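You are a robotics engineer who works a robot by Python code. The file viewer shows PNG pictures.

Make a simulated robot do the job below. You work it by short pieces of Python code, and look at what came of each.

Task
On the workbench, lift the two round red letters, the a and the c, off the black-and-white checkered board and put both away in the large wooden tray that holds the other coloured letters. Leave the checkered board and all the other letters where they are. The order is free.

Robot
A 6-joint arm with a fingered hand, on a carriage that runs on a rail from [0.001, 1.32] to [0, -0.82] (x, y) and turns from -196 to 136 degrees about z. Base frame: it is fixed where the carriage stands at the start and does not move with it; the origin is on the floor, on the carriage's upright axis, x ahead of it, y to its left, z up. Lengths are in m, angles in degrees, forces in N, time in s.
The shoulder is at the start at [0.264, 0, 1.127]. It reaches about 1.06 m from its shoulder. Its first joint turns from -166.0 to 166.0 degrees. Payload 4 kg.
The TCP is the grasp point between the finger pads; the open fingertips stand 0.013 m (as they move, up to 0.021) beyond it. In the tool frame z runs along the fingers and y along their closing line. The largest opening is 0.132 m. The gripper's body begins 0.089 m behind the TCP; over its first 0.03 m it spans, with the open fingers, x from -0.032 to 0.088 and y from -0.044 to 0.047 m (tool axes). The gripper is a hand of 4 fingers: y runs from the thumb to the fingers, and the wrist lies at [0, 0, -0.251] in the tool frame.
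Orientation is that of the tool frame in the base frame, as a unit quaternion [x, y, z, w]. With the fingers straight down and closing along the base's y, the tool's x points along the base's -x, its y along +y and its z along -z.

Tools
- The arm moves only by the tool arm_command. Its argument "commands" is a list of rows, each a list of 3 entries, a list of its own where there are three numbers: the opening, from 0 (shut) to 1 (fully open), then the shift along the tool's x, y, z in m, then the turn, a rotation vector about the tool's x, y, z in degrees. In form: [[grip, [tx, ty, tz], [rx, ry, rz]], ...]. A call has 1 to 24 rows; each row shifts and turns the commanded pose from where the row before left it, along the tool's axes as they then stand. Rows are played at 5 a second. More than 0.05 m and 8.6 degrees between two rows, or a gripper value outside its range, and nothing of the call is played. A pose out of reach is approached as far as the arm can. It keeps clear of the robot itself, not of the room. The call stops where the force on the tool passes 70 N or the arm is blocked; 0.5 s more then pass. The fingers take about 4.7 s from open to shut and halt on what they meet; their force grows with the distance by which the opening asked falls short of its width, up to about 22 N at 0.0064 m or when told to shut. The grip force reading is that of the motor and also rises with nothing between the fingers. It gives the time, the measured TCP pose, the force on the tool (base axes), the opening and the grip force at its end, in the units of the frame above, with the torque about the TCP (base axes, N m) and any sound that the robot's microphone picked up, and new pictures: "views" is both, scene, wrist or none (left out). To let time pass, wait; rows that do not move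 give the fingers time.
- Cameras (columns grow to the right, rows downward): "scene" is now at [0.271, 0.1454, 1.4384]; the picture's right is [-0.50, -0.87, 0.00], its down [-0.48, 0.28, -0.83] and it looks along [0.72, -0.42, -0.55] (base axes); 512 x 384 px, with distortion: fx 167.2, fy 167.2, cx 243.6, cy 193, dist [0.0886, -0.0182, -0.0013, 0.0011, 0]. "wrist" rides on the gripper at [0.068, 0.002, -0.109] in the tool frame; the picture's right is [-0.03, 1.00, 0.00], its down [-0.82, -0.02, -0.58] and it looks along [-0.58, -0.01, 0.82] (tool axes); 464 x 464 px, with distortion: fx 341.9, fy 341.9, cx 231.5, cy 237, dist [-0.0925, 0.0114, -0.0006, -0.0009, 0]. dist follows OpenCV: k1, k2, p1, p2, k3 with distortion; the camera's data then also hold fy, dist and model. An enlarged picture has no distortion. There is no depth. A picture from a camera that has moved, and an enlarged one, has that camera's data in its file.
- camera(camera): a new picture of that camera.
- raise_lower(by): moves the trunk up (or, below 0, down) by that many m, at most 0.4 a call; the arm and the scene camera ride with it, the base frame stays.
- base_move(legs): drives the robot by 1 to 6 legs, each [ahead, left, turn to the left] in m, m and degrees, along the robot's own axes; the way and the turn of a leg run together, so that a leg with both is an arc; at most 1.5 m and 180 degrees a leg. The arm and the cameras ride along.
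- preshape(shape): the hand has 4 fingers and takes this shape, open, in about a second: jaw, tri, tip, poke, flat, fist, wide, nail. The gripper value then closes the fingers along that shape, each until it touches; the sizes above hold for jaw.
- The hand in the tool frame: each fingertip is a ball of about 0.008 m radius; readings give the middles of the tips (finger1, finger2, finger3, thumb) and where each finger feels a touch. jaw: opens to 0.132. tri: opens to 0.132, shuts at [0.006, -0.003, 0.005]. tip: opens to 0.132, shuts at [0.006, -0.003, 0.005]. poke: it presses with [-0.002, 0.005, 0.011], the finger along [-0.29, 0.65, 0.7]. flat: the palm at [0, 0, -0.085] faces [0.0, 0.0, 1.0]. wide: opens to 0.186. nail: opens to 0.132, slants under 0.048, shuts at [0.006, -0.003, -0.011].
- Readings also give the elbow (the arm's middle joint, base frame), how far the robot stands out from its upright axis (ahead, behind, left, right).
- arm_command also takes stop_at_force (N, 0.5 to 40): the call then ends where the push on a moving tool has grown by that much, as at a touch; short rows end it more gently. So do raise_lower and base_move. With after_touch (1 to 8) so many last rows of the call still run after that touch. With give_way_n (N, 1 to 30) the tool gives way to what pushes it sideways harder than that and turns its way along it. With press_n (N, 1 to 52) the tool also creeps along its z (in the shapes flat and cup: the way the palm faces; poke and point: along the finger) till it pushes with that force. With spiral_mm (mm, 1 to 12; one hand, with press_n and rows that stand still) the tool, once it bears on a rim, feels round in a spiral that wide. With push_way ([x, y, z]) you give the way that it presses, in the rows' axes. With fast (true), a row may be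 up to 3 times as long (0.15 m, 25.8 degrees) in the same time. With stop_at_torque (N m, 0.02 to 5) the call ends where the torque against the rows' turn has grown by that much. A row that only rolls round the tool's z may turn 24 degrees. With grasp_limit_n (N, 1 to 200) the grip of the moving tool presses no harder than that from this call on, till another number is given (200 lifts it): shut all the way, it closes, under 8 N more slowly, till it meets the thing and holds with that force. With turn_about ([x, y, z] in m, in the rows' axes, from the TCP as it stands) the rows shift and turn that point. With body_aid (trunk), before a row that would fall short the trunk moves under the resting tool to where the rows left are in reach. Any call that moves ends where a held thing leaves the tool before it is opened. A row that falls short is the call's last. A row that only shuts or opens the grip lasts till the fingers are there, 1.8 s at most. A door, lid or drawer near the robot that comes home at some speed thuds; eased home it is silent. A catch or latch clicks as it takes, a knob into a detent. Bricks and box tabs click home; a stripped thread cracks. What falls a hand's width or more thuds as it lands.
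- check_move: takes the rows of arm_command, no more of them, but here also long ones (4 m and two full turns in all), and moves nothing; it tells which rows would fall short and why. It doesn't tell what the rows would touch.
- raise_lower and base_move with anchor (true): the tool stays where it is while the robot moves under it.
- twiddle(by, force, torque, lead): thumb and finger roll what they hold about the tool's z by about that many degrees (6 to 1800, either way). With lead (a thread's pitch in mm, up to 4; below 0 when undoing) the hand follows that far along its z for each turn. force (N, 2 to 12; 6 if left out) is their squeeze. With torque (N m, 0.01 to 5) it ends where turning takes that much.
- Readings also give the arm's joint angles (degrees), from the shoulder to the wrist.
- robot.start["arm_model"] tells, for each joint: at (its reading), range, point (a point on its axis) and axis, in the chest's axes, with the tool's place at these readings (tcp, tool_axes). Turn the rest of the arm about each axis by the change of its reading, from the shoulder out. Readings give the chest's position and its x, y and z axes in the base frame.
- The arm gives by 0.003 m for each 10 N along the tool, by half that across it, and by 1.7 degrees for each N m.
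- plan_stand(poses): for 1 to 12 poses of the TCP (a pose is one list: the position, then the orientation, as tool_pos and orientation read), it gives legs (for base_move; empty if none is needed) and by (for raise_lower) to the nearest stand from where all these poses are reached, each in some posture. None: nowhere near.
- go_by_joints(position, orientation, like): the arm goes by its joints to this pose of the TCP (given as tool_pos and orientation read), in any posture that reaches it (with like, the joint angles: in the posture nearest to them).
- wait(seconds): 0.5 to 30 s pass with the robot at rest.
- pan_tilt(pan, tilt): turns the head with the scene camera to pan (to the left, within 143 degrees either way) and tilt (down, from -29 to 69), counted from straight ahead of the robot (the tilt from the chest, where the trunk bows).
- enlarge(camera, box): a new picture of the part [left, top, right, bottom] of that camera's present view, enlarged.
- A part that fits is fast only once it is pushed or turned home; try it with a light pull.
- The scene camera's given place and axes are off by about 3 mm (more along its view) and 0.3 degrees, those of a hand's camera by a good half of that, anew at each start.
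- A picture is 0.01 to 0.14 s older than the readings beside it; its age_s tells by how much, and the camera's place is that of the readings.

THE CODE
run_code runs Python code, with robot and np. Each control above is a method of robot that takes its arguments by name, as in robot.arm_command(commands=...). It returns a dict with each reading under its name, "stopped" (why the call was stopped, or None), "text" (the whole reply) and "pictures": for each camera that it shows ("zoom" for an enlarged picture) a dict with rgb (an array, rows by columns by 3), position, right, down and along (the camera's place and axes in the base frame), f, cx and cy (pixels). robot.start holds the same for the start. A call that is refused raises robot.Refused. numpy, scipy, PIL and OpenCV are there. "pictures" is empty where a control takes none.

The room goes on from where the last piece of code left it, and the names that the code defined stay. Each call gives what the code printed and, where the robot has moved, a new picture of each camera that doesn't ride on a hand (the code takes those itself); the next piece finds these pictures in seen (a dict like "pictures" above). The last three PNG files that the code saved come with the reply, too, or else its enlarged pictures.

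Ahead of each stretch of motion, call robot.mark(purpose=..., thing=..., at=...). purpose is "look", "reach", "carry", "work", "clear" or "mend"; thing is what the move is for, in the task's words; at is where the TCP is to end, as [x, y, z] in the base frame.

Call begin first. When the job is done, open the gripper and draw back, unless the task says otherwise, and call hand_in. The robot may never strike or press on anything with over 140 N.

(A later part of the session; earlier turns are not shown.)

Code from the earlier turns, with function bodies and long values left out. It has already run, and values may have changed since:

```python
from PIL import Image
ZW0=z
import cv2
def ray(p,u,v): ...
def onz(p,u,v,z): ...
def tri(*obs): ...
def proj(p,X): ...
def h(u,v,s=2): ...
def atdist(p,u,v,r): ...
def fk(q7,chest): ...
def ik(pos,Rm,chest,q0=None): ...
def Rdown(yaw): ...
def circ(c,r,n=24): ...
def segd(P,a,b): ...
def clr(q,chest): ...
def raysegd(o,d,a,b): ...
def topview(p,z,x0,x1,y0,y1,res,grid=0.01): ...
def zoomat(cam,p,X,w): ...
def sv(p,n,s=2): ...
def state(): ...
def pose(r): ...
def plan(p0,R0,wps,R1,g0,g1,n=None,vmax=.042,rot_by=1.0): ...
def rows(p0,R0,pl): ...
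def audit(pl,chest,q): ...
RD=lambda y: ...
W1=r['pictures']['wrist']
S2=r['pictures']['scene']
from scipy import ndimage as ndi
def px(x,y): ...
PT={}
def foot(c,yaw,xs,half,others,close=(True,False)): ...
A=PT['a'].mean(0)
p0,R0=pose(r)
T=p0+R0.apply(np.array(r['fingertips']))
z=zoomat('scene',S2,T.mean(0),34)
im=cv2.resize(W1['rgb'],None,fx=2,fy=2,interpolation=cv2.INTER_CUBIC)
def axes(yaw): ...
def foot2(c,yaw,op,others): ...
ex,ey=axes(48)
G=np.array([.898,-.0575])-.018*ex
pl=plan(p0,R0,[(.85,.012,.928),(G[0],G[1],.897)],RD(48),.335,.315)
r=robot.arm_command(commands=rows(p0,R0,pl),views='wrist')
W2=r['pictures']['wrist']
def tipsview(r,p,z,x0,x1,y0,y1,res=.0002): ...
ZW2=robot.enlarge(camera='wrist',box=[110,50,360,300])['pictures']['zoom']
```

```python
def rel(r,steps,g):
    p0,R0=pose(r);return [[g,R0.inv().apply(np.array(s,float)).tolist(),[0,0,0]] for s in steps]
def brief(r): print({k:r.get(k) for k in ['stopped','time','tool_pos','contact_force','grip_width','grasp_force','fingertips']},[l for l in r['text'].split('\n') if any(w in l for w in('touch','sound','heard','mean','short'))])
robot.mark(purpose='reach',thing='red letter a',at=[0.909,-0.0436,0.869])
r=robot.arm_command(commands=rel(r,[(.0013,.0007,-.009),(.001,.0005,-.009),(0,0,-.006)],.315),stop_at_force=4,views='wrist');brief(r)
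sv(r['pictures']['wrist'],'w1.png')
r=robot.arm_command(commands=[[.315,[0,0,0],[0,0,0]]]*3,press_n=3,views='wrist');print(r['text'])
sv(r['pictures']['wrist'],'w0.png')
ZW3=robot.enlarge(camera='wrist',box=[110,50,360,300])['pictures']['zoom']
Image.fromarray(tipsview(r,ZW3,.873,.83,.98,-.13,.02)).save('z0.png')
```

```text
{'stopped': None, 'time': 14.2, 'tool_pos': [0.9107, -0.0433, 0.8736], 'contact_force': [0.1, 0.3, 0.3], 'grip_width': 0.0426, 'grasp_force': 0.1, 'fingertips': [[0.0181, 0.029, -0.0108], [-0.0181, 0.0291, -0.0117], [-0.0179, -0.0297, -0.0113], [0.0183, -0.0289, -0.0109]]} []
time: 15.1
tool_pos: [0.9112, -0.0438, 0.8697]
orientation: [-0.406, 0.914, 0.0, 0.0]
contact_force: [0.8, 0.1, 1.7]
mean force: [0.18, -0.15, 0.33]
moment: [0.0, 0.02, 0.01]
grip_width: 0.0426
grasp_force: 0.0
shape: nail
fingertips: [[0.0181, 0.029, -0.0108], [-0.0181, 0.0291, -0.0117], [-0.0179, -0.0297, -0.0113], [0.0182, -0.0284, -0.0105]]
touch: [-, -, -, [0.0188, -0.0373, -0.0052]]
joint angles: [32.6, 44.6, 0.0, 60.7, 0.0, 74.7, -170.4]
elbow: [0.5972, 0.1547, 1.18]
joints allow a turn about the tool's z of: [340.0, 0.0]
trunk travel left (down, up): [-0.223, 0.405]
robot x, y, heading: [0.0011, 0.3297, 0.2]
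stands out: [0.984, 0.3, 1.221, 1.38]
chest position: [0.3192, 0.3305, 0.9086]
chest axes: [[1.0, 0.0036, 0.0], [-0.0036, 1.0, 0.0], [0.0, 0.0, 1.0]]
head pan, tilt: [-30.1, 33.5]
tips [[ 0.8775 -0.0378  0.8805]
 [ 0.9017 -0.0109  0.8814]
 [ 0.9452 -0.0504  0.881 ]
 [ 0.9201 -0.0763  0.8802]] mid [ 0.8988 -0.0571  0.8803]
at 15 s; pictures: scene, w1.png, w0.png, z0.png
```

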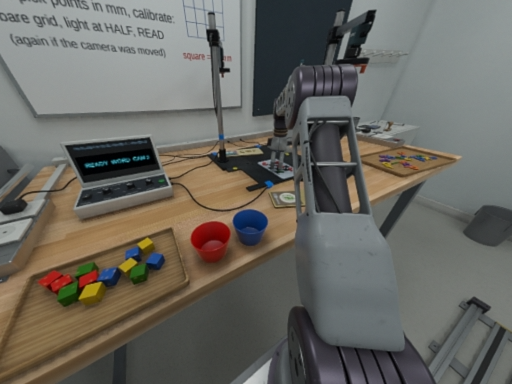

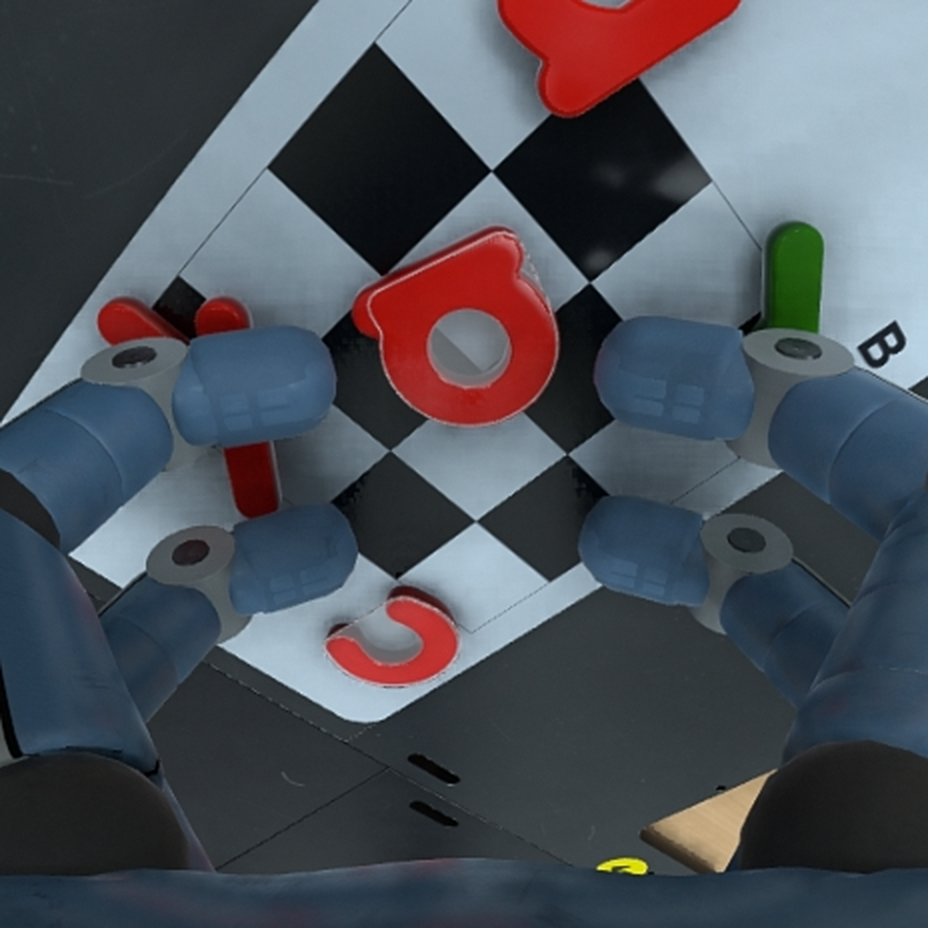

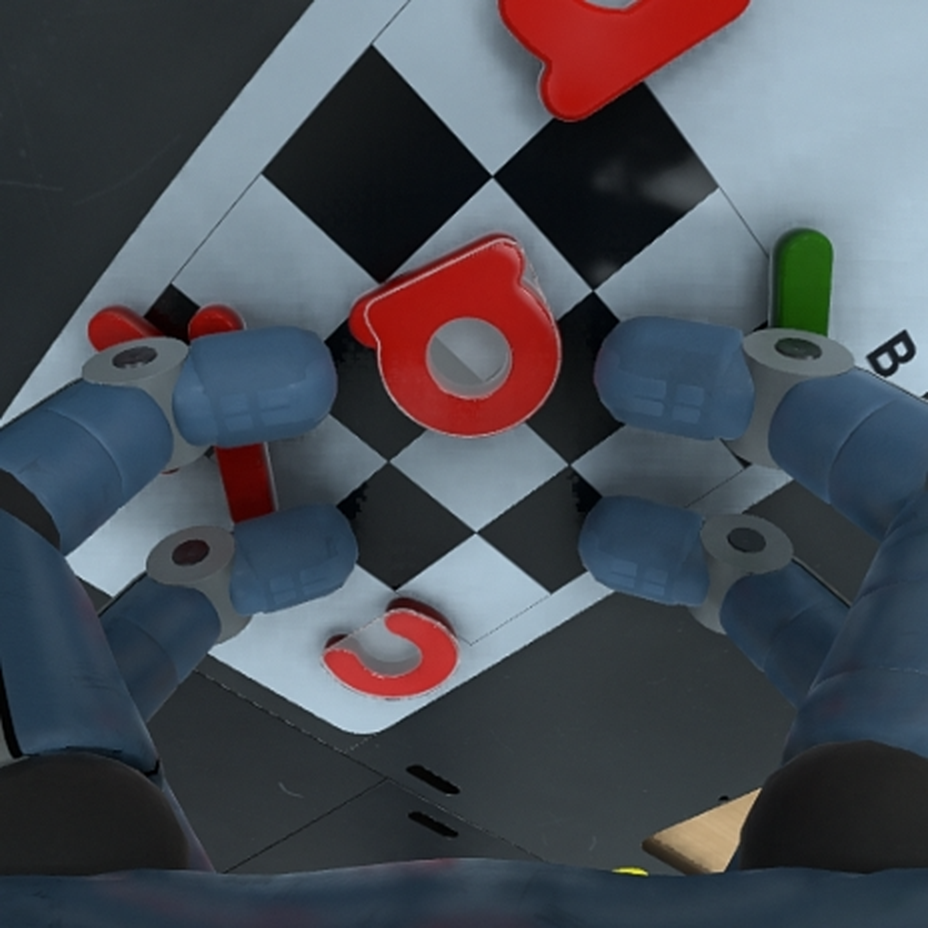

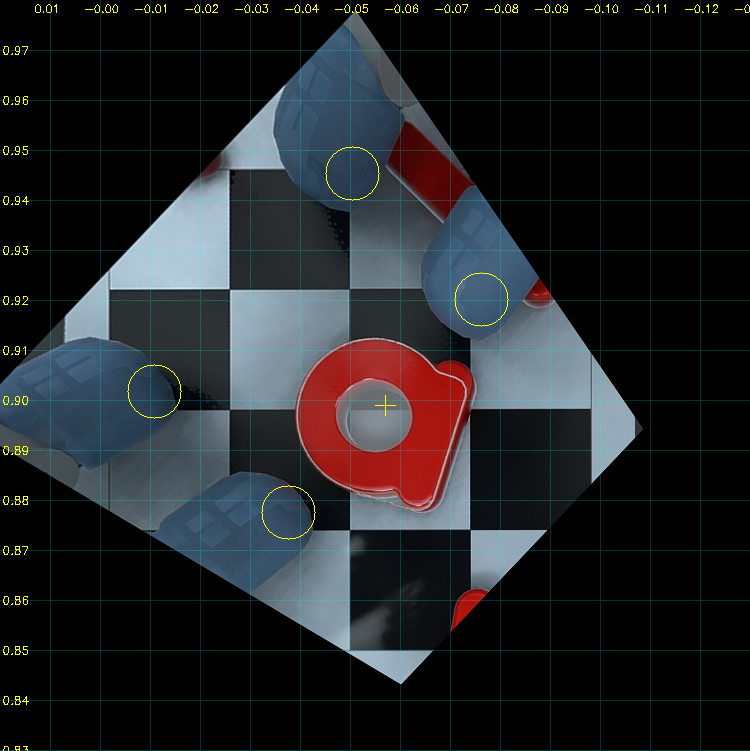

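```python
robot.mark(purpose='reach',thing='red letter a',at=[0.9088,-0.0417,0.868])
r=robot.arm_command(commands=[[.315,[0,.0033,-.0006],[0,0,0]]]);brief(r)
r=robot.arm_command(commands=[[.315,[0,0,0],[0,0,0]]]*4,press_n=3,views='wrist');brief(r)
sv(r['pictures']['wrist'],'w0.png')
ZW3=robot.enlarge(camera='wrist',box=[110,50,360,300])['pictures']['zoom']
Image.fromarray(tipsview(r,ZW3,.873,.83,.98,-.13,.02)).save('z0.png')
```

```text
{'stopped': None, 'time': 15.7, 'tool_pos': [0.9084, -0.0418, 0.8702], 'contact_force': [0.3, -0.9, 0.0], 'grip_width': 0.0426, 'grasp_force': 0.1, 'fingertips': [[0.0181, 0.029, -0.0108], [-0.0181, 0.0291, -0.0117], [-0.0179, -0.0297, -0.0113], [0.0177, -0.0288, -0.0109]]} []
{'stopped': None, 'time': 16.7, 'tool_pos': [0.9095, -0.0412, 0.8686], 'contact_force': [0.1, -0.5, 3.2], 'grip_width': 0.0426, 'grasp_force': 0.0, 'fingertips': [[0.0181, 0.029, -0.0108], [-0.0181, 0.0291, -0.0117], [-0.0179, -0.0297, -0.0113], [0.0179, -0.0276, -0.0113]]} ['mean force: [0.03, 0.14, 1.72]', 'touch: [-, -, -, [0.0193, -0.0389, -0.0048]]']
tips [[ 0.8758 -0.0353  0.8794]
 [ 0.8999 -0.0083  0.8802]
 [ 0.9436 -0.0476  0.8799]
 [ 0.9181 -0.0729  0.88  ]] mid [ 0.897  -0.0541  0.8797]
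at 17 s; pictures: scene, w0.png, z0.png
```

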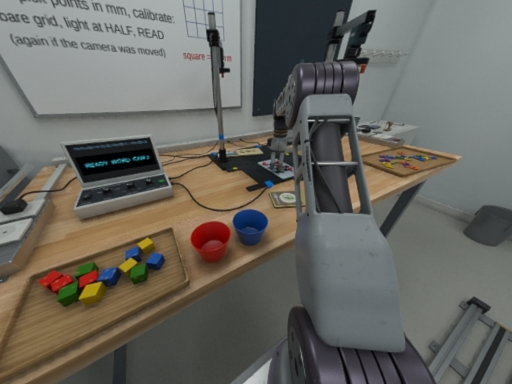

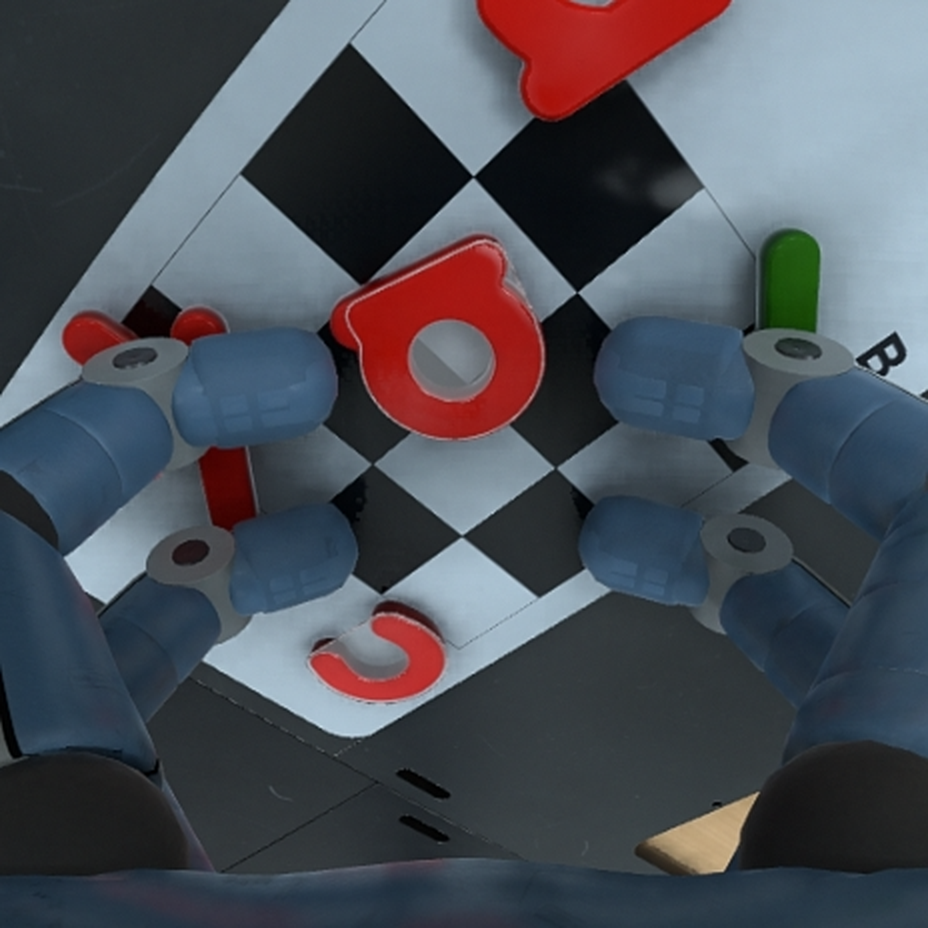

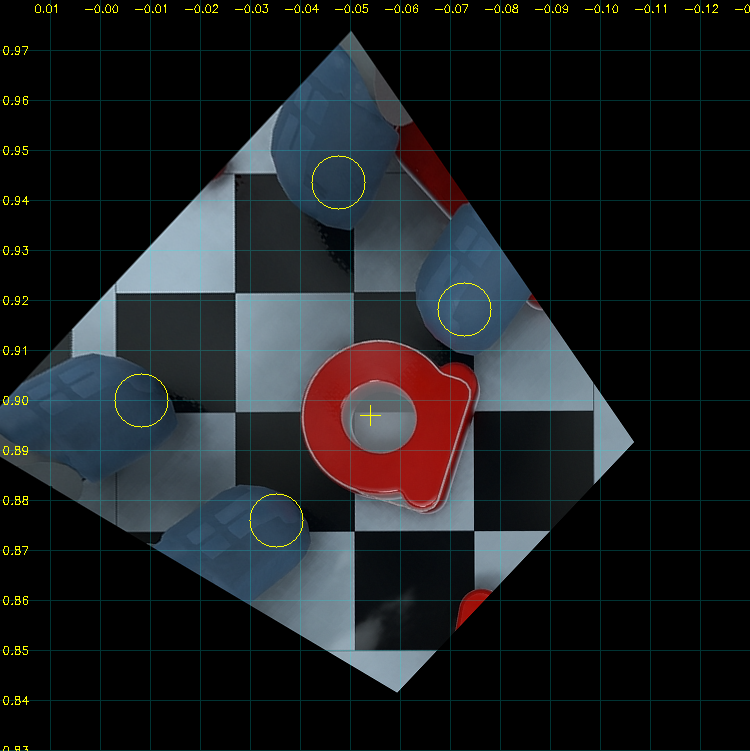

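```python
robot.mark(purpose='reach',thing='red letter a',at=[0.909,-0.0415,0.867])
r=robot.arm_command(commands=[[.255,[0,0,0],[0,0,0]]]*4,press_n=3,grasp_limit_n=5,views='wrist');brief(r)
sv(r['pictures']['wrist'],'w0.png')
```

```text
{'stopped': None, 'time': 19.0, 'tool_pos': [0.9071, -0.0411, 0.8672], 'contact_force': [0.6, 0.6, 2.7], 'grip_width': 0.0327, 'grasp_force': 0.1, 'fingertips': [[0.0183, 0.0242, -0.0109], [-0.0185, 0.0243, -0.0111], [-0.0179, -0.0244, -0.0109], [0.0184, -0.0257, -0.0105]]} ['mean force: [-0.12, -0.18, 2.64]', 'touch: [[0.0175, 0.0201, -0.0034], [-0.0188, 0.02, -0.0032], [-0.0187, -0.0201, -0.0029], [0.018, -0.0254, -0.0028]]']
at 19 s; pictures: scene, w0.png
```

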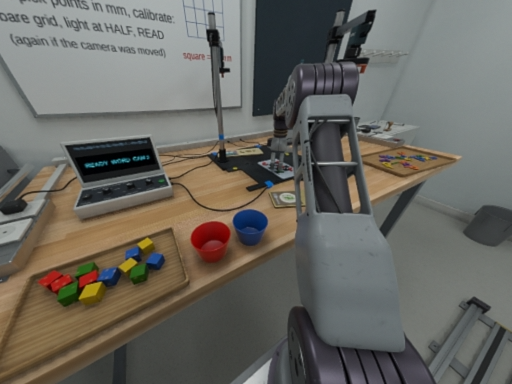

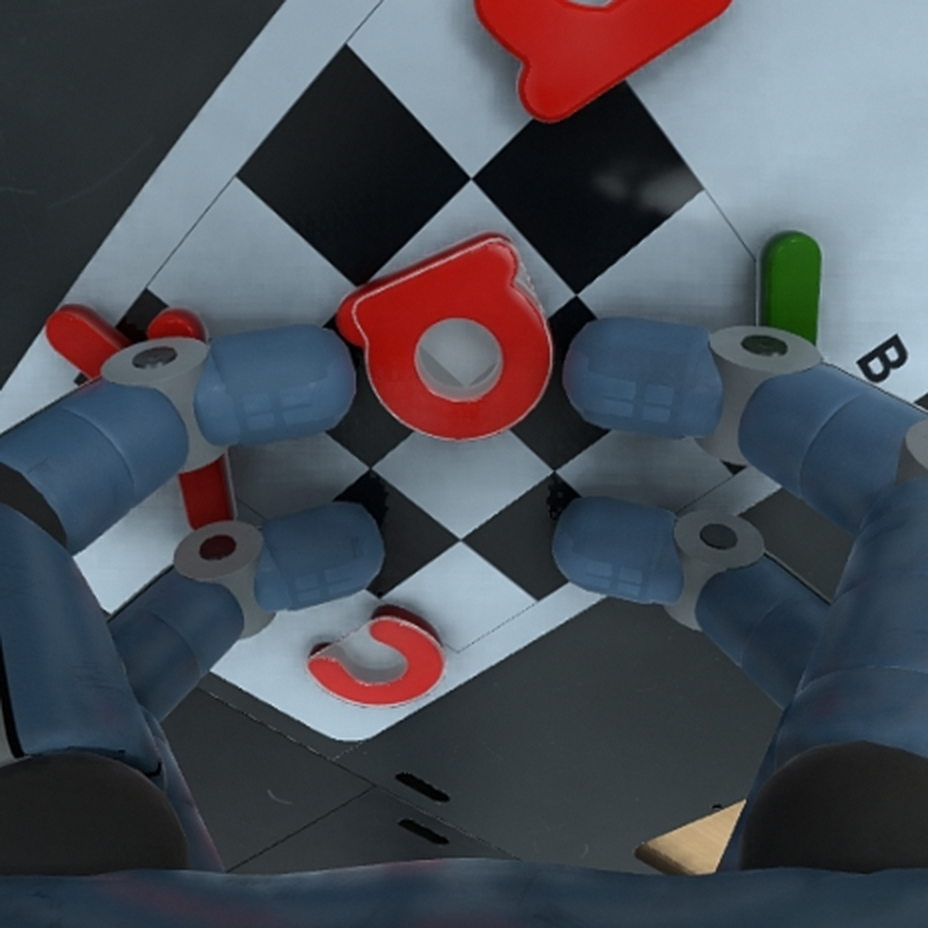

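```python
robot.mark(purpose='reach',thing='red letter a',at=[0.908,-0.0412,0.867])
r=robot.arm_command(commands=[[0,[0,0,0],[0,0,0]]]*3,press_n=3,grasp_limit_n=5,views='wrist');brief(r)
sv(r['pictures']['wrist'],'w0.png')
```

```text
{'stopped': None, 'time': 21.1, 'tool_pos': [0.907, -0.0412, 0.8671], 'contact_force': [-0.1, 0.2, 3.1], 'grip_width': 0.0131, 'grasp_force': 5.4, 'fingertips': [[0.0185, 0.0218, -0.0117], [-0.0177, 0.0059, -0.0117], [-0.018, -0.0055, -0.0113], [0.0182, -0.0196, -0.0104]]} ['mean force: [0.23, -0.09, 2.77]', 'touch: [[0.0191, 0.0169, -0.0077], -, -, [0.0192, -0.0143, -0.0077]]']
at 21 s; pictures: scene, w0.png
```

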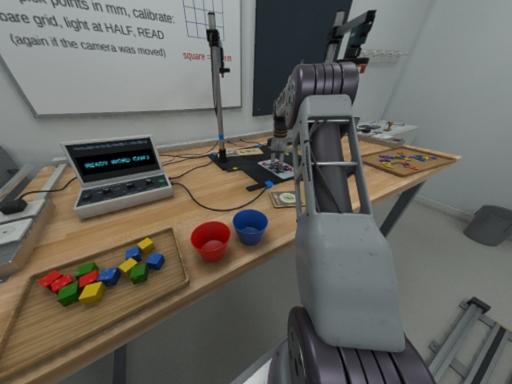

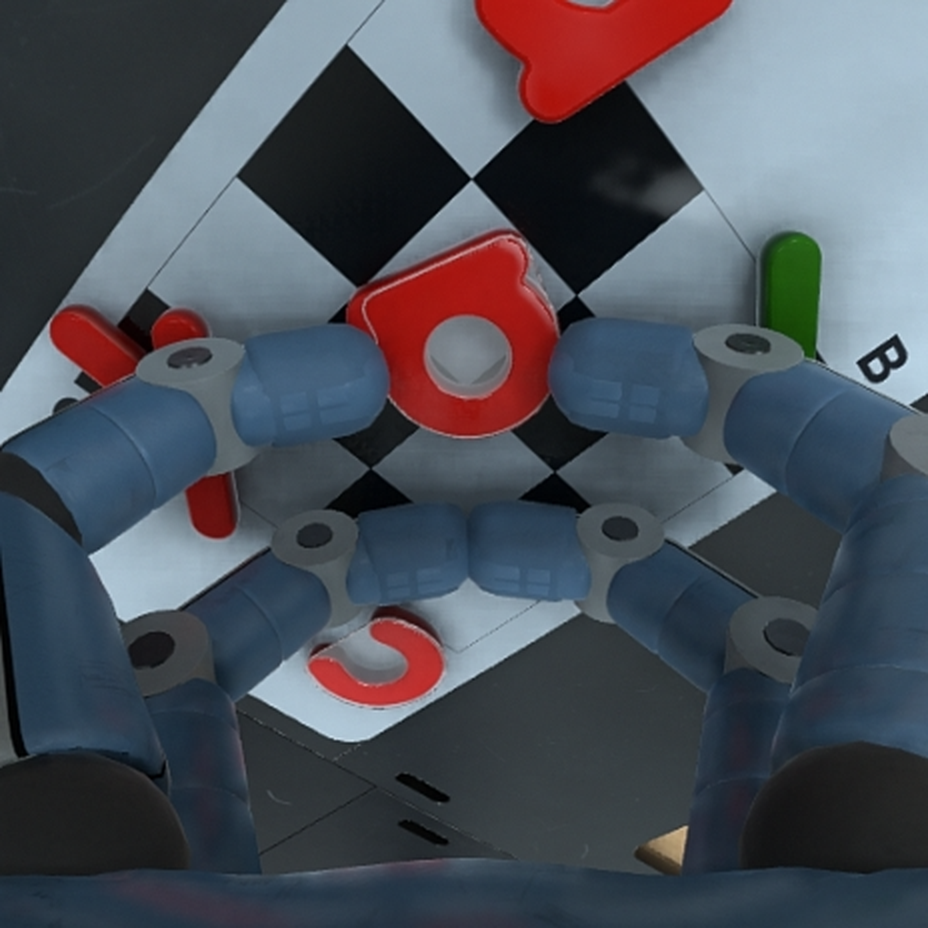

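```python
robot.mark(purpose='carry',thing='red letter a',at=[0.907,-0.0412,0.898])
r=robot.arm_command(commands=[[0,[0,0,-.008],[0,0,0]]]*4,views='wrist');brief(r)
W4=r['pictures']['wrist'];sv(W4,'w0.png');R_4=r
ZW4=robot.enlarge(camera='wrist',box=[110,200,290,380])['pictures']['zoom']
Image.fromarray(topview(ZW4,.8735,.92,1.01,-.06,.05,.00015)).save('z0.png')
p0,R0=pose(r)
pl=plan(p0,R0,[(.84,.02,.905),(.72,.065,.91),(.62,.02,.912),(.565,-.06,.912)],RD(0),0,0)
audit(pl,r['chest position'],r['joint angles'])
```

```text
{'stopped': None, 'time': 22.3, 'tool_pos': [0.9085, -0.041, 0.8976], 'contact_force': [0.3, 0.7, 0.3], 'grip_width': 0.0123, 'grasp_force': 4.3, 'fingertips': [[0.0183, 0.0211, -0.0106], [-0.0177, 0.0059, -0.0117], [-0.018, -0.0055, -0.0113], [0.0182, -0.0202, -0.0098]]} ['touch: [[0.0207, 0.016, -0.004], -, -, [0.0215, -0.0141, -0.0031]]']
[ 0.8988 -0.0315  0.8989] [  32.   41.   63.    0.   76. -168.] e0 [0.261 0.121 0.169]
[ 0.8787 -0.0124  0.9015] [  32.   37.   71.    0.   73. -165.] e0 [0.281 0.124 0.164]
[0.8494 0.0129 0.9043] [  31.   31.   80.    0.   69. -160.] e0 [0.312 0.13  0.157]
[0.8176 0.0351 0.9063] [  31.   26.   88.    0.   66. -155.] e0 [0.344 0.136 0.148]
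[0.7831 0.0527 0.9079] [  31.   21.   96.    0.   63. -151.] e0 [0.376 0.14  0.143]
[0.7459 0.0634 0.9093] [  32.   16.  103.    0.   61. -148.] e0 [0.407 0.142 0.142]
[0.7073 0.0638 0.9103] [  34.   12.  108.    0.   60. -146.] e0 [0.435 0.141 0.141]
[0.6701 0.0532 0.9113] [  38.    9.  112.    0.   59. -146.] e0 [0.455 0.14  0.14 ]
[0.6365 0.0339 0.9119] [  43.    7.  114.    0.   59. -146.] e0 [0.467 0.141 0.141]
[0.6082 0.0075 0.912 ] [  48.    7.  114.    0.   59. -147.] e0 [0.468 0.143 0.143]
[ 0.5856 -0.0239  0.912 ] [  53.    8.  113.    0.   59. -148.] e0 [0.46  0.149 0.149]
[ 0.5715 -0.0481  0.912 ] [  56.   10.  111.    0.   59. -148.] e0 [0.45  0.154 0.154]
[ 0.565 -0.06   0.912] [  58.   10.  110.    0.   60. -148.] e0 [0.445 0.154 0.154]
at 22 s; pictures: scene, w0.png, z0.png
```

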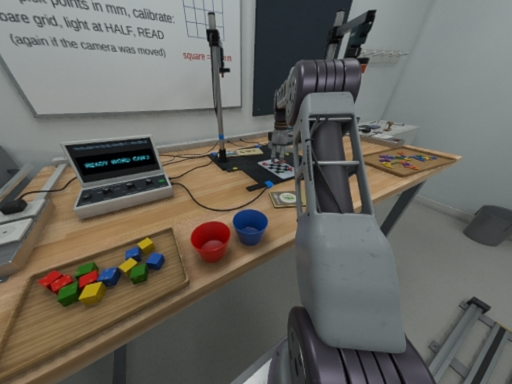

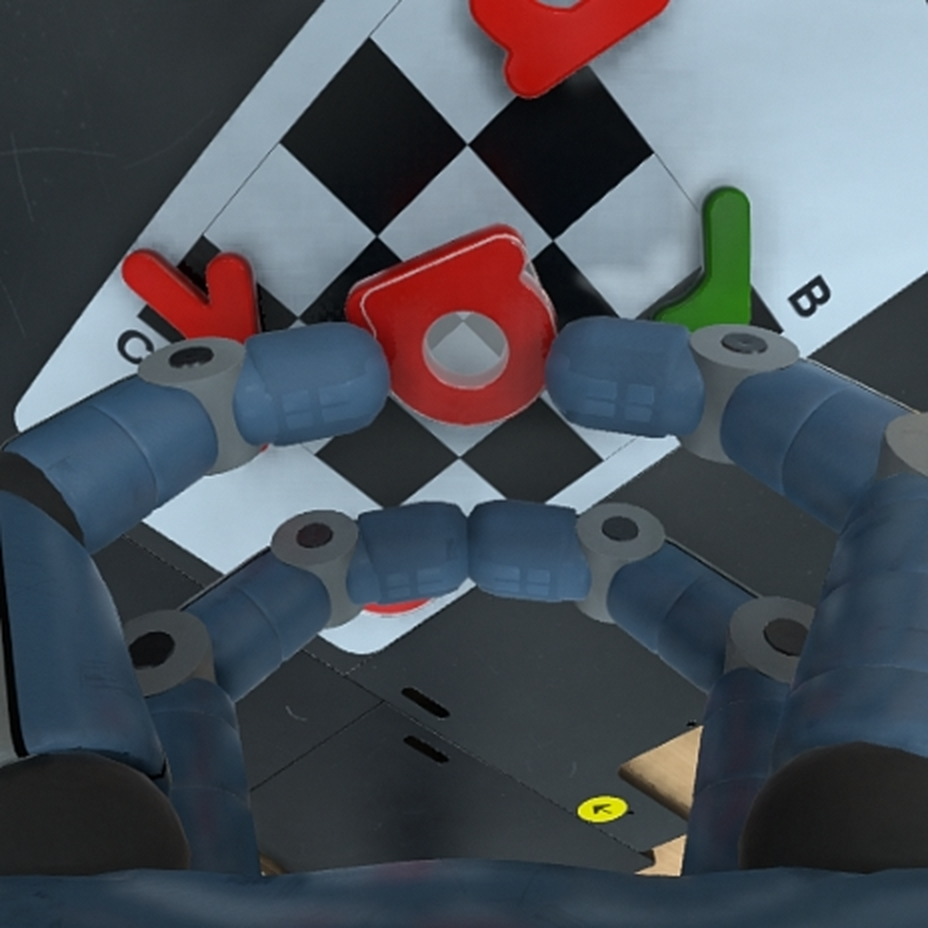

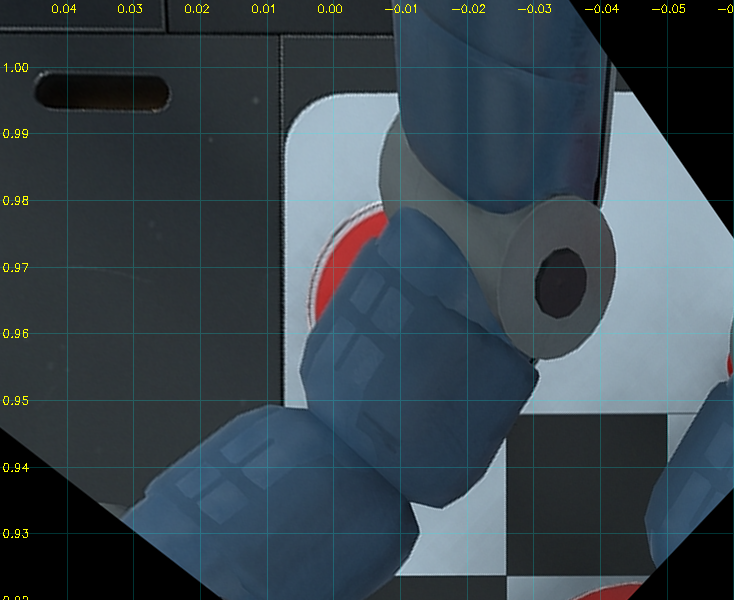

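```python
rs=.001;tv=topview(ZW0,.868,.5,.82,-.85,-.38,rs,0)
hsv=cv2.cvtColor(tv,cv2.COLOR_RGB2HSV).astype(int)
m=((hsv[...,1]>175)&(hsv[...,2]>130))|((hsv[...,0]>35)&(hsv[...,0]<150)&(hsv[...,1]>110))
rr,cc=np.nonzero(ndi.binary_opening(m));TL=np.c_[.82-rr*rs,-.38-cc*rs]
CN=np.array([[.5676,-.4262],[.5267,-.7947],[.7428,-.8193],[.7826,-.4491]])
def rimd(P):
    P=np.atleast_2d(P);d=[]
    for i in range(4):
        a,b=CN[i],CN[(i+1)%4];t=(b-a)/np.linalg.norm(b-a);n=np.array([-t[1],t[0]]);n*=np.sign((CN.mean(0)-a)@n);d.append((P-a)@n-.005)
    return np.min(d,0)
TL=TL[rimd(TL)>.012]
from scipy.spatial import cKDTree
def score(c,yaw,kd):
    ex,ey=axes(yaw)
    F=np.array([c+ex*x+ey*y for x in(0,-.036) for y in np.linspace(-.03,.03,7)])
    F2=np.array([c+ex*x+ey*y for x in(0,-.036) for y in(-.047,.047)])
    return min(kd.query(F)[0].min()-.008,kd.query(c)[0]-.021,rimd(c)[0]-.021,rimd(F2).min()-.009)
kd=cKDTree(TL)
for nm,(xa,xb,ya,yb) in {'nearleft':(.58,.64,-.53,-.44),'nearmid':(.56,.63,-.69,-.59),'farleft':(.69,.77,-.58,-.46)}.items():
    for yaw in range(-120,46,15):
        b=max((score(np.array([x,y]),yaw,kd),x,y) for x in np.arange(xa,xb,.003) for y in np.arange(ya,yb,.003))
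        print(nm,yaw,np.round(b,4))
Image.fromarray(topview(W2,.873,.92,1.01,-.06,.05,.00015)).save('z0.png')
```

```text
nearleft -120 [-0.0025  0.634  -0.464 ]
nearleft -105 [-0.0026  0.628  -0.464 ]
nearleft -90 [-0.005  0.616 -0.503]
nearleft -75 [-0.0065  0.613  -0.503 ]
nearleft -60 [-0.0059  0.61   -0.482 ]
nearleft -45 [-0.0052  0.61   -0.494 ]
nearleft -30 [-0.0043  0.604  -0.512 ]
nearleft -15 [-0.0039  0.583  -0.488 ]
nearleft 0 [-0.0019  0.583  -0.509 ]
nearleft 15 [-0.0017  0.589  -0.515 ]
nearleft 30 [-0.0051  0.595  -0.512 ]
nearleft 45 [-0.0057  0.604  -0.524 ]
nearmid -120 [-0.0039  0.614  -0.621 ]
nearmid -105 [-0.0016  0.611  -0.621 ]
nearmid -90 [-0.003  0.605 -0.624]
nearmid -75 [-0.0038  0.599  -0.633 ]
nearmid -60 [-0.0016  0.599  -0.615 ]
nearmid -45 [ 0.0003  0.59   -0.624 ]
nearmid -30 [ 0.002  0.581 -0.63 ]
nearmid -15 [ 0.003  0.575 -0.633]
nearmid 0 [ 0.0052  0.575  -0.642 ]
nearmid 15 [ 0.0019  0.578  -0.648 ]
nearmid 30 [-0.0027  0.584  -0.633 ]
nearmid 45 [-0.002  0.593 -0.639]
farleft -120 [-0.0005  0.717  -0.475 ]
farleft -105 [-0.0004  0.72   -0.469 ]
farleft -90 [-0.0017  0.717  -0.469 ]
farleft -75 [-0.0007  0.708  -0.478 ]
farleft -60 [-0.0042  0.699  -0.478 ]
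farleft -45 [-0.0044  0.708  -0.502 ]
farleft -30 [-0.0019  0.702  -0.496 ]
farleft -15 [-0.0022  0.72   -0.502 ]
farleft 0 [ 0.0008  0.72   -0.511 ]
farleft 15 [-0.0017  0.711  -0.511 ]
farleft 30 [-0.0033  0.702  -0.511 ]
farleft 45 [-0.0026  0.705  -0.511 ]
at 22 s; pictures: z0.png
```

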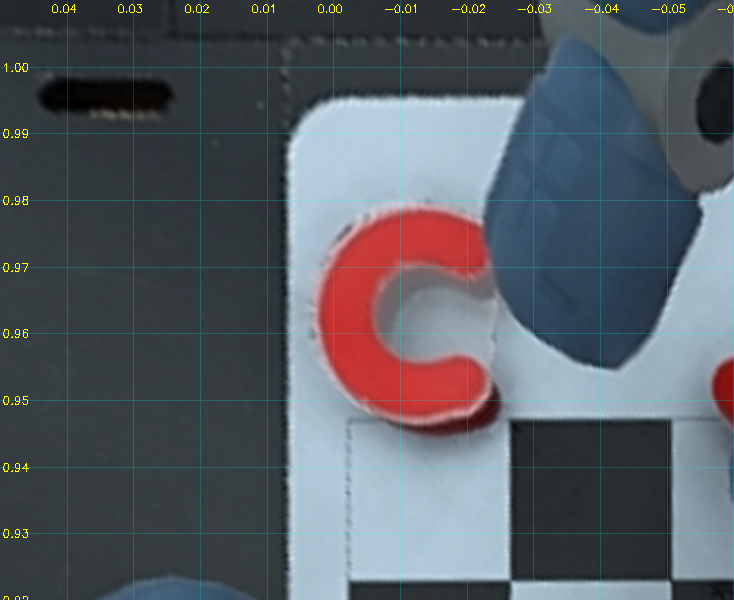

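```python
m=((hsv[...,1]>215)&(hsv[...,2]>170))|((hsv[...,0]>40)&(hsv[...,0]<150)&(hsv[...,1]>130))
m=ndi.binary_dilation(ndi.binary_opening(m,iterations=2))
rr,cc=np.nonzero(m);TL=np.c_[.82-rr*rs,-.38-cc*rs];TL=TL[rimd(TL)>.012];kd=cKDTree(TL)
im=tv.copy();im[m]=255;sv(im,'z0.png')
for nm,(xa,xb,ya,yb) in {'nearleft':(.58,.64,-.53,-.44),'nearmid':(.56,.63,-.69,-.59),'farleft':(.69,.77,-.58,-.46)}.items():
    for yaw in range(-195,76,15):
        b=max((score(np.array([x,y]),yaw,kd),x,y) for x in np.arange(xa,xb,.003) for y in np.arange(ya,yb,.003))
        if b[0]>-.001:print(nm,yaw,np.round(b,4))
```

```text
nearleft -180 [ 0.0004  0.616  -0.506 ]
nearleft 15 [-0.0004  0.589  -0.512 ]
nearmid -195 [ 0.004  0.605 -0.639]
nearmid -180 [ 0.0054  0.605  -0.636 ]
nearmid -165 [ 0.0013  0.611  -0.633 ]
nearmid -60 [-0.0001  0.599  -0.615 ]
nearmid -45 [ 0.0007  0.59   -0.624 ]
nearmid -30 [ 0.001  0.584 -0.63 ]
nearmid -15 [ 0.0039  0.575  -0.633 ]
nearmid 0 [ 0.0053  0.578  -0.639 ]
nearmid 15 [ 0.0029  0.578  -0.648 ]
nearmid 60 [-0.0008  0.602  -0.648 ]
farleft -135 [ 0.0002  0.726  -0.487 ]
farleft -120 [-0.0005  0.717  -0.475 ]
farleft -105 [-0.0004  0.72   -0.469 ]
farleft -75 [-0.0006  0.708  -0.478 ]
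farleft 0 [ 0.0008  0.72   -0.511 ]
farleft 60 [-0.0007  0.705  -0.508 ]
farleft 75 [ 0.0007  0.705  -0.499 ]
at 22 s; pictures: z0.png
```

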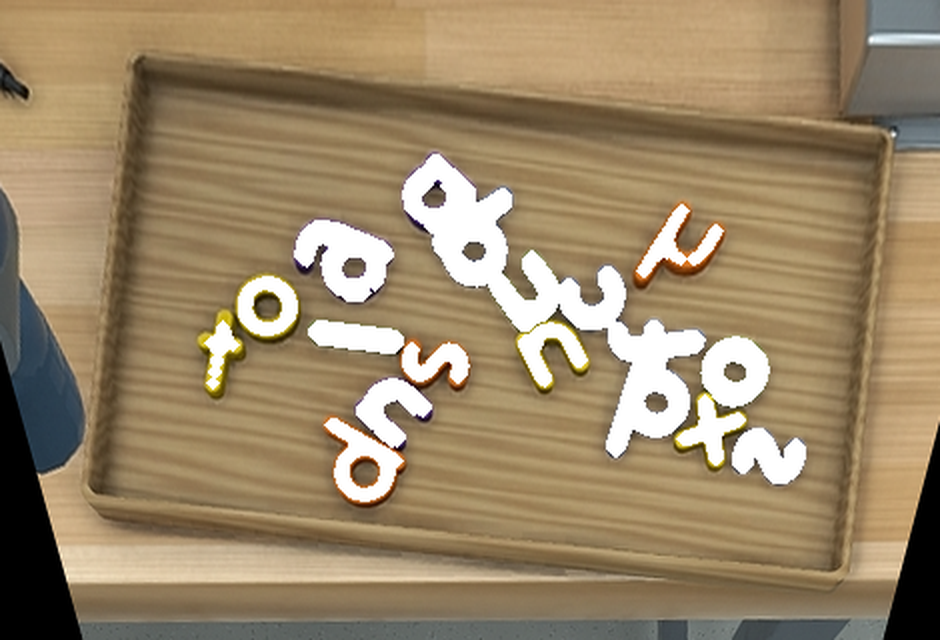

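```python
robot.mark(purpose='carry',thing='red letter a',at=[0.597,-0.639,0.864])
p0,R0=pose(r)
pl=plan(p0,R0,[(.84,.018,.902),(.72,.055,.904),(.62,.01,.905),(.572,-.11,.905),(.597,-.25,.903)],RD(0),0,0,vmax=.036)
q=r['joint angles'];mm=[]
for p,R,g in pl:
    q,e=ik(p,R.as_matrix(),np.array(r['chest position']),q);mm.append(min(clr(q,np.array(r['chest position']))))
print(len(pl),min(mm));assert min(mm)>.11
r=robot.arm_command(commands=rows(p0,R0,pl),views='wrist');brief(r)
sv(r['pictures']['wrist'],'w1.png',1)
gap=r['fingertips'][0][1]-r['fingertips'][3][1]
assert r['stopped'] is None and gap>.035
r=robot.base_move(legs=[[0,-0.639-r['tool_pos'][1],0]]);brief(r)
W5=robot.camera(camera='wrist')['pictures']['wrist'];sv(W5,'w0.png');R_5=r
Image.fromarray(tipsview(r,W5,.868,.51,.69,-.73,-.55,.00025)).save('z0.png')
```

```text
19 0.12099137506564278
{'stopped': None, 'time': 26.6, 'tool_pos': [0.5954, -0.2496, 0.903], 'contact_force': [-0.3, 0.5, -0.4], 'grip_width': 0.0113, 'grasp_force': 5.0, 'fingertips': [[0.0179, 0.0219, -0.0097], [-0.0177, 0.0059, -0.0117], [-0.018, -0.0055, -0.0113], [0.0179, -0.0194, -0.0114]]} ['touch: [[0.02, 0.0174, -0.0037], -, -, [0.0205, -0.0146, -0.004]]']
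{'stopped': None, 'time': 29.1, 'tool_pos': [0.5912, -0.6459, 0.9035], 'contact_force': [-0.3, 0.6, 0.1], 'grip_width': 0.0113, 'grasp_force': 4.4, 'fingertips': [[0.0179, 0.0219, -0.0097], [-0.0177, 0.0059, -0.0117], [-0.018, -0.0055, -0.0113], [0.0179, -0.0194, -0.0114]]} ['touch: [[0.0205, 0.0175, -0.0041], -, -, [0.0218, -0.0145, -0.0028]]']
tips [[ 0.5734 -0.6239  0.9131]
 [ 0.6089 -0.6401  0.9152]
 [ 0.6091 -0.6515  0.9148]
 [ 0.5732 -0.6652  0.9149]] mid [ 0.5733 -0.6445  0.914 ]
at 29 s; pictures: scene, w1.png, w0.png, z0.png
```

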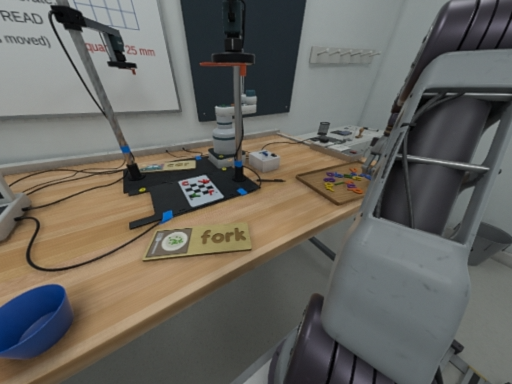

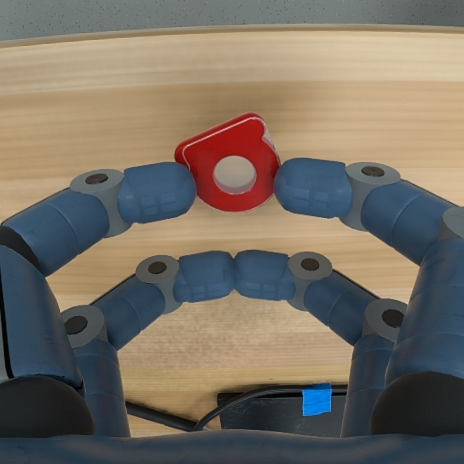

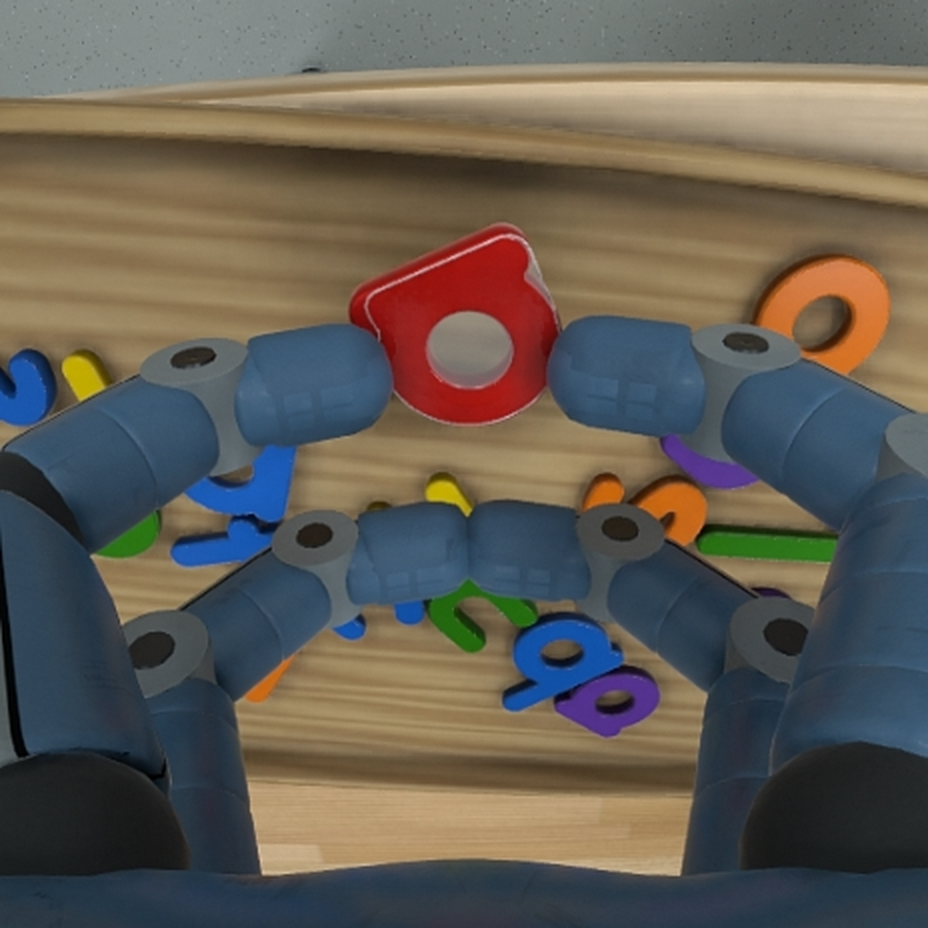

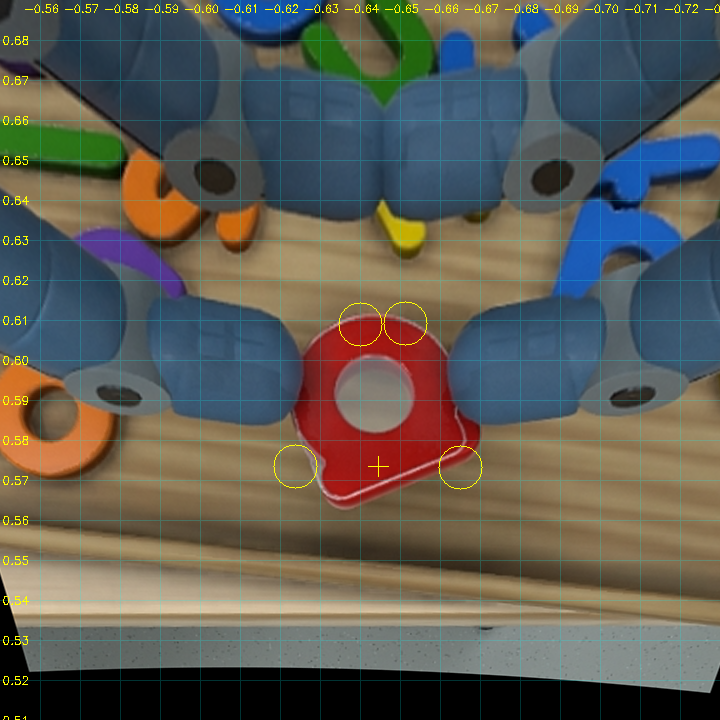

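```python
robot.mark(purpose='carry',thing='red letter a',at=[0.5962,-0.641,0.862])
r=robot.arm_command(commands=rel(r,[(.0025,.0025,-.012),(.0025,.0025,-.013),(0,0,-.008)],0),views='wrist');brief(r)
sv(r['pictures']['wrist'],'w1.png',1)
d=np.array([.5962,-.641])-r['tool_pos'][:2];print(d)
assert np.linalg.norm(d)<.004
r=robot.arm_command(commands=rel(r,[(0,0,-.003)]+[(0,0,-.0015)]*8,0),stop_at_force=2,views='wrist');brief(r)
sv(r['pictures']['wrist'],'w0.png')
```

```text
{'stopped': None, 'time': 30.2, 'tool_pos': [0.5987, -0.6394, 0.8703], 'contact_force': [0.4, 0.7, -0.3], 'grip_width': 0.0113, 'grasp_force': 5.1, 'fingertips': [[0.0179, 0.0219, -0.0097], [-0.0177, 0.0059, -0.0117], [-0.018, -0.0055, -0.0113], [0.0179, -0.0194, -0.0114]]} ['touch: [[0.0207, 0.0167, -0.0042], -, -, [0.0208, -0.0135, -0.0043]]']
[-0.0025 -0.0016]
{'stopped': "stopped in row 6: the force on the tool changed by as much as was asked; the commanded pose now lies on the row's line, as far along as the tool got", 'time': 31.8, 'tool_pos': [0.5977, -0.6405, 0.8638], 'contact_force': [0.7, 0.6, -0.3], 'grip_width': 0.0113, 'grasp_force': 5.4, 'fingertips': [[0.0179, 0.0219, -0.0097], [-0.0177, 0.0059, -0.0117], [-0.018, -0.0055, -0.0113], [0.0178, -0.0198, -0.0103]]} ['touch: [[0.0199, 0.0174, -0.0033], -, -, [0.0207, -0.0136, -0.0026]]']
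at 32 s; pictures: scene, w1.png, w0.png
```

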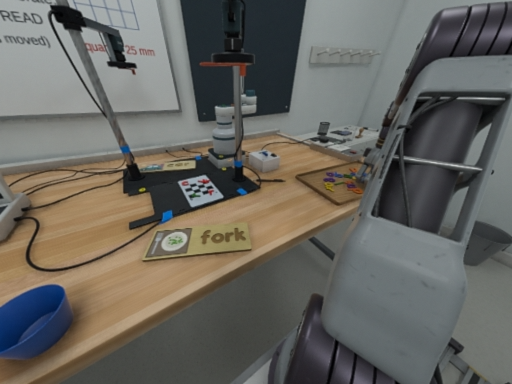

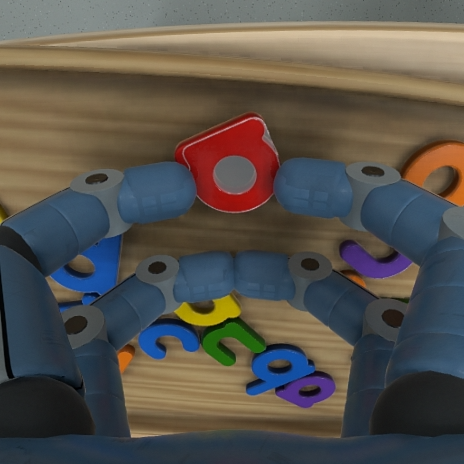

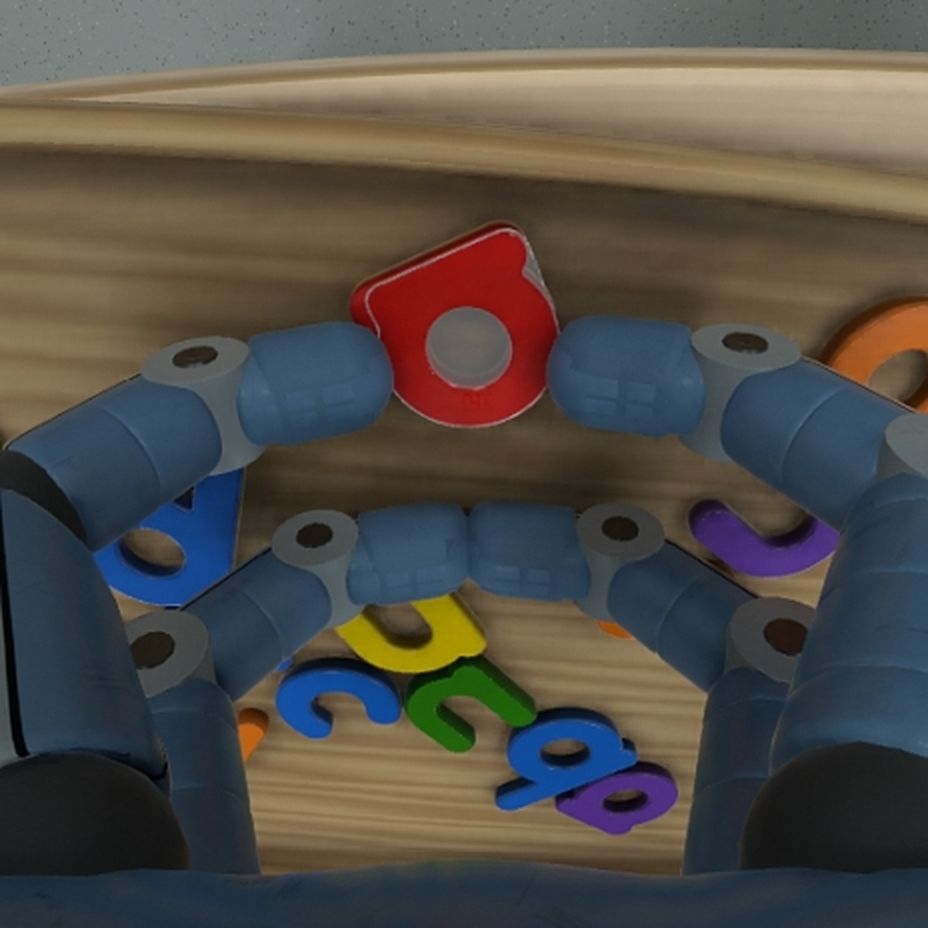

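```python
robot.mark(purpose='clear',thing='red letter a',at=[0.595,-0.6405,0.908])
r=robot.arm_command(commands=[[.29,[0,0,0],[0,0,0]]]+rel(r,[(0,0,.005),(0,0,.012),(-.002,0,.017),(-.001,0,.01)],.29),views='wrist');brief(r)
sv(r['pictures']['wrist'],'w0.png');W6=r['pictures']['wrist']
print(r['chest position'],r['robot x, y, heading'])
for ys in [.24,.27,.30,.33]:
    ch=np.array([.3193,ys,.9086]);p0=np.array([.597,-.64+ys-r['chest position'][1],.908])
    pl=plan(p0,RD(0),[(.572,-.11,.908),(.62,.01,.908),(.73,.06,.907),(.86,.035,.904),(.963,-.03,.895)],RD(-93),.29,.29)
    q=r['joint angles'];mm=[]
    for p,R,g in pl:
        q,e=ik(p,R.as_matrix(),ch,q);mm.append(min(clr(q,ch)))
    print(ys,len(pl),np.round(mm,3),q)
```

```text
{'stopped': None, 'time': 34.5, 'tool_pos': [0.5931, -0.6412, 0.9087], 'contact_force': [0.6, -0.8, 0.4], 'grip_width': 0.0388, 'grasp_force': 0.0, 'fingertips': [[0.0183, 0.0274, -0.0115], [-0.0187, 0.027, -0.0099], [-0.017, -0.0272, -0.0111], [0.0179, -0.0269, -0.0106]]} []
[0.3199, -0.0633, 0.9079] [0.0004, -0.0579, -0.3]
0.24 20 [0.17  0.165 0.157 0.149 0.14  0.134 0.136 0.144 0.141 0.138 0.136 0.136
 0.139 0.14  0.139 0.135 0.129 0.124 0.121 0.121] [ 22.7533  43.7335   0.      58.5661   0.0011  77.7061 -19.7536]
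0.27 19 [0.158 0.153 0.147 0.14  0.134 0.135 0.142 0.142 0.138 0.136 0.136 0.139
 0.142 0.142 0.14  0.136 0.132 0.131 0.132] [ 24.9859  46.0367   0.      54.2595   0.0011  79.7094 -21.9861]
0.3 19 [0.147 0.144 0.139 0.135 0.134 0.139 0.145 0.14  0.137 0.135 0.136 0.141
 0.144 0.146 0.145 0.142 0.14  0.141 0.143] [ 27.1402  48.7822   0.      49.0479   0.0011  82.1755 -24.1404]
0.33 18 [0.137 0.136 0.133 0.133 0.138 0.146 0.141 0.138 0.135 0.136 0.14  0.146
 0.149 0.149 0.149 0.148 0.151 0.155] [ 29.2146  52.1647   0.      42.5126   0.0011  85.3283 -26.2147]
at 34 s; pictures: scene, w0.png
```

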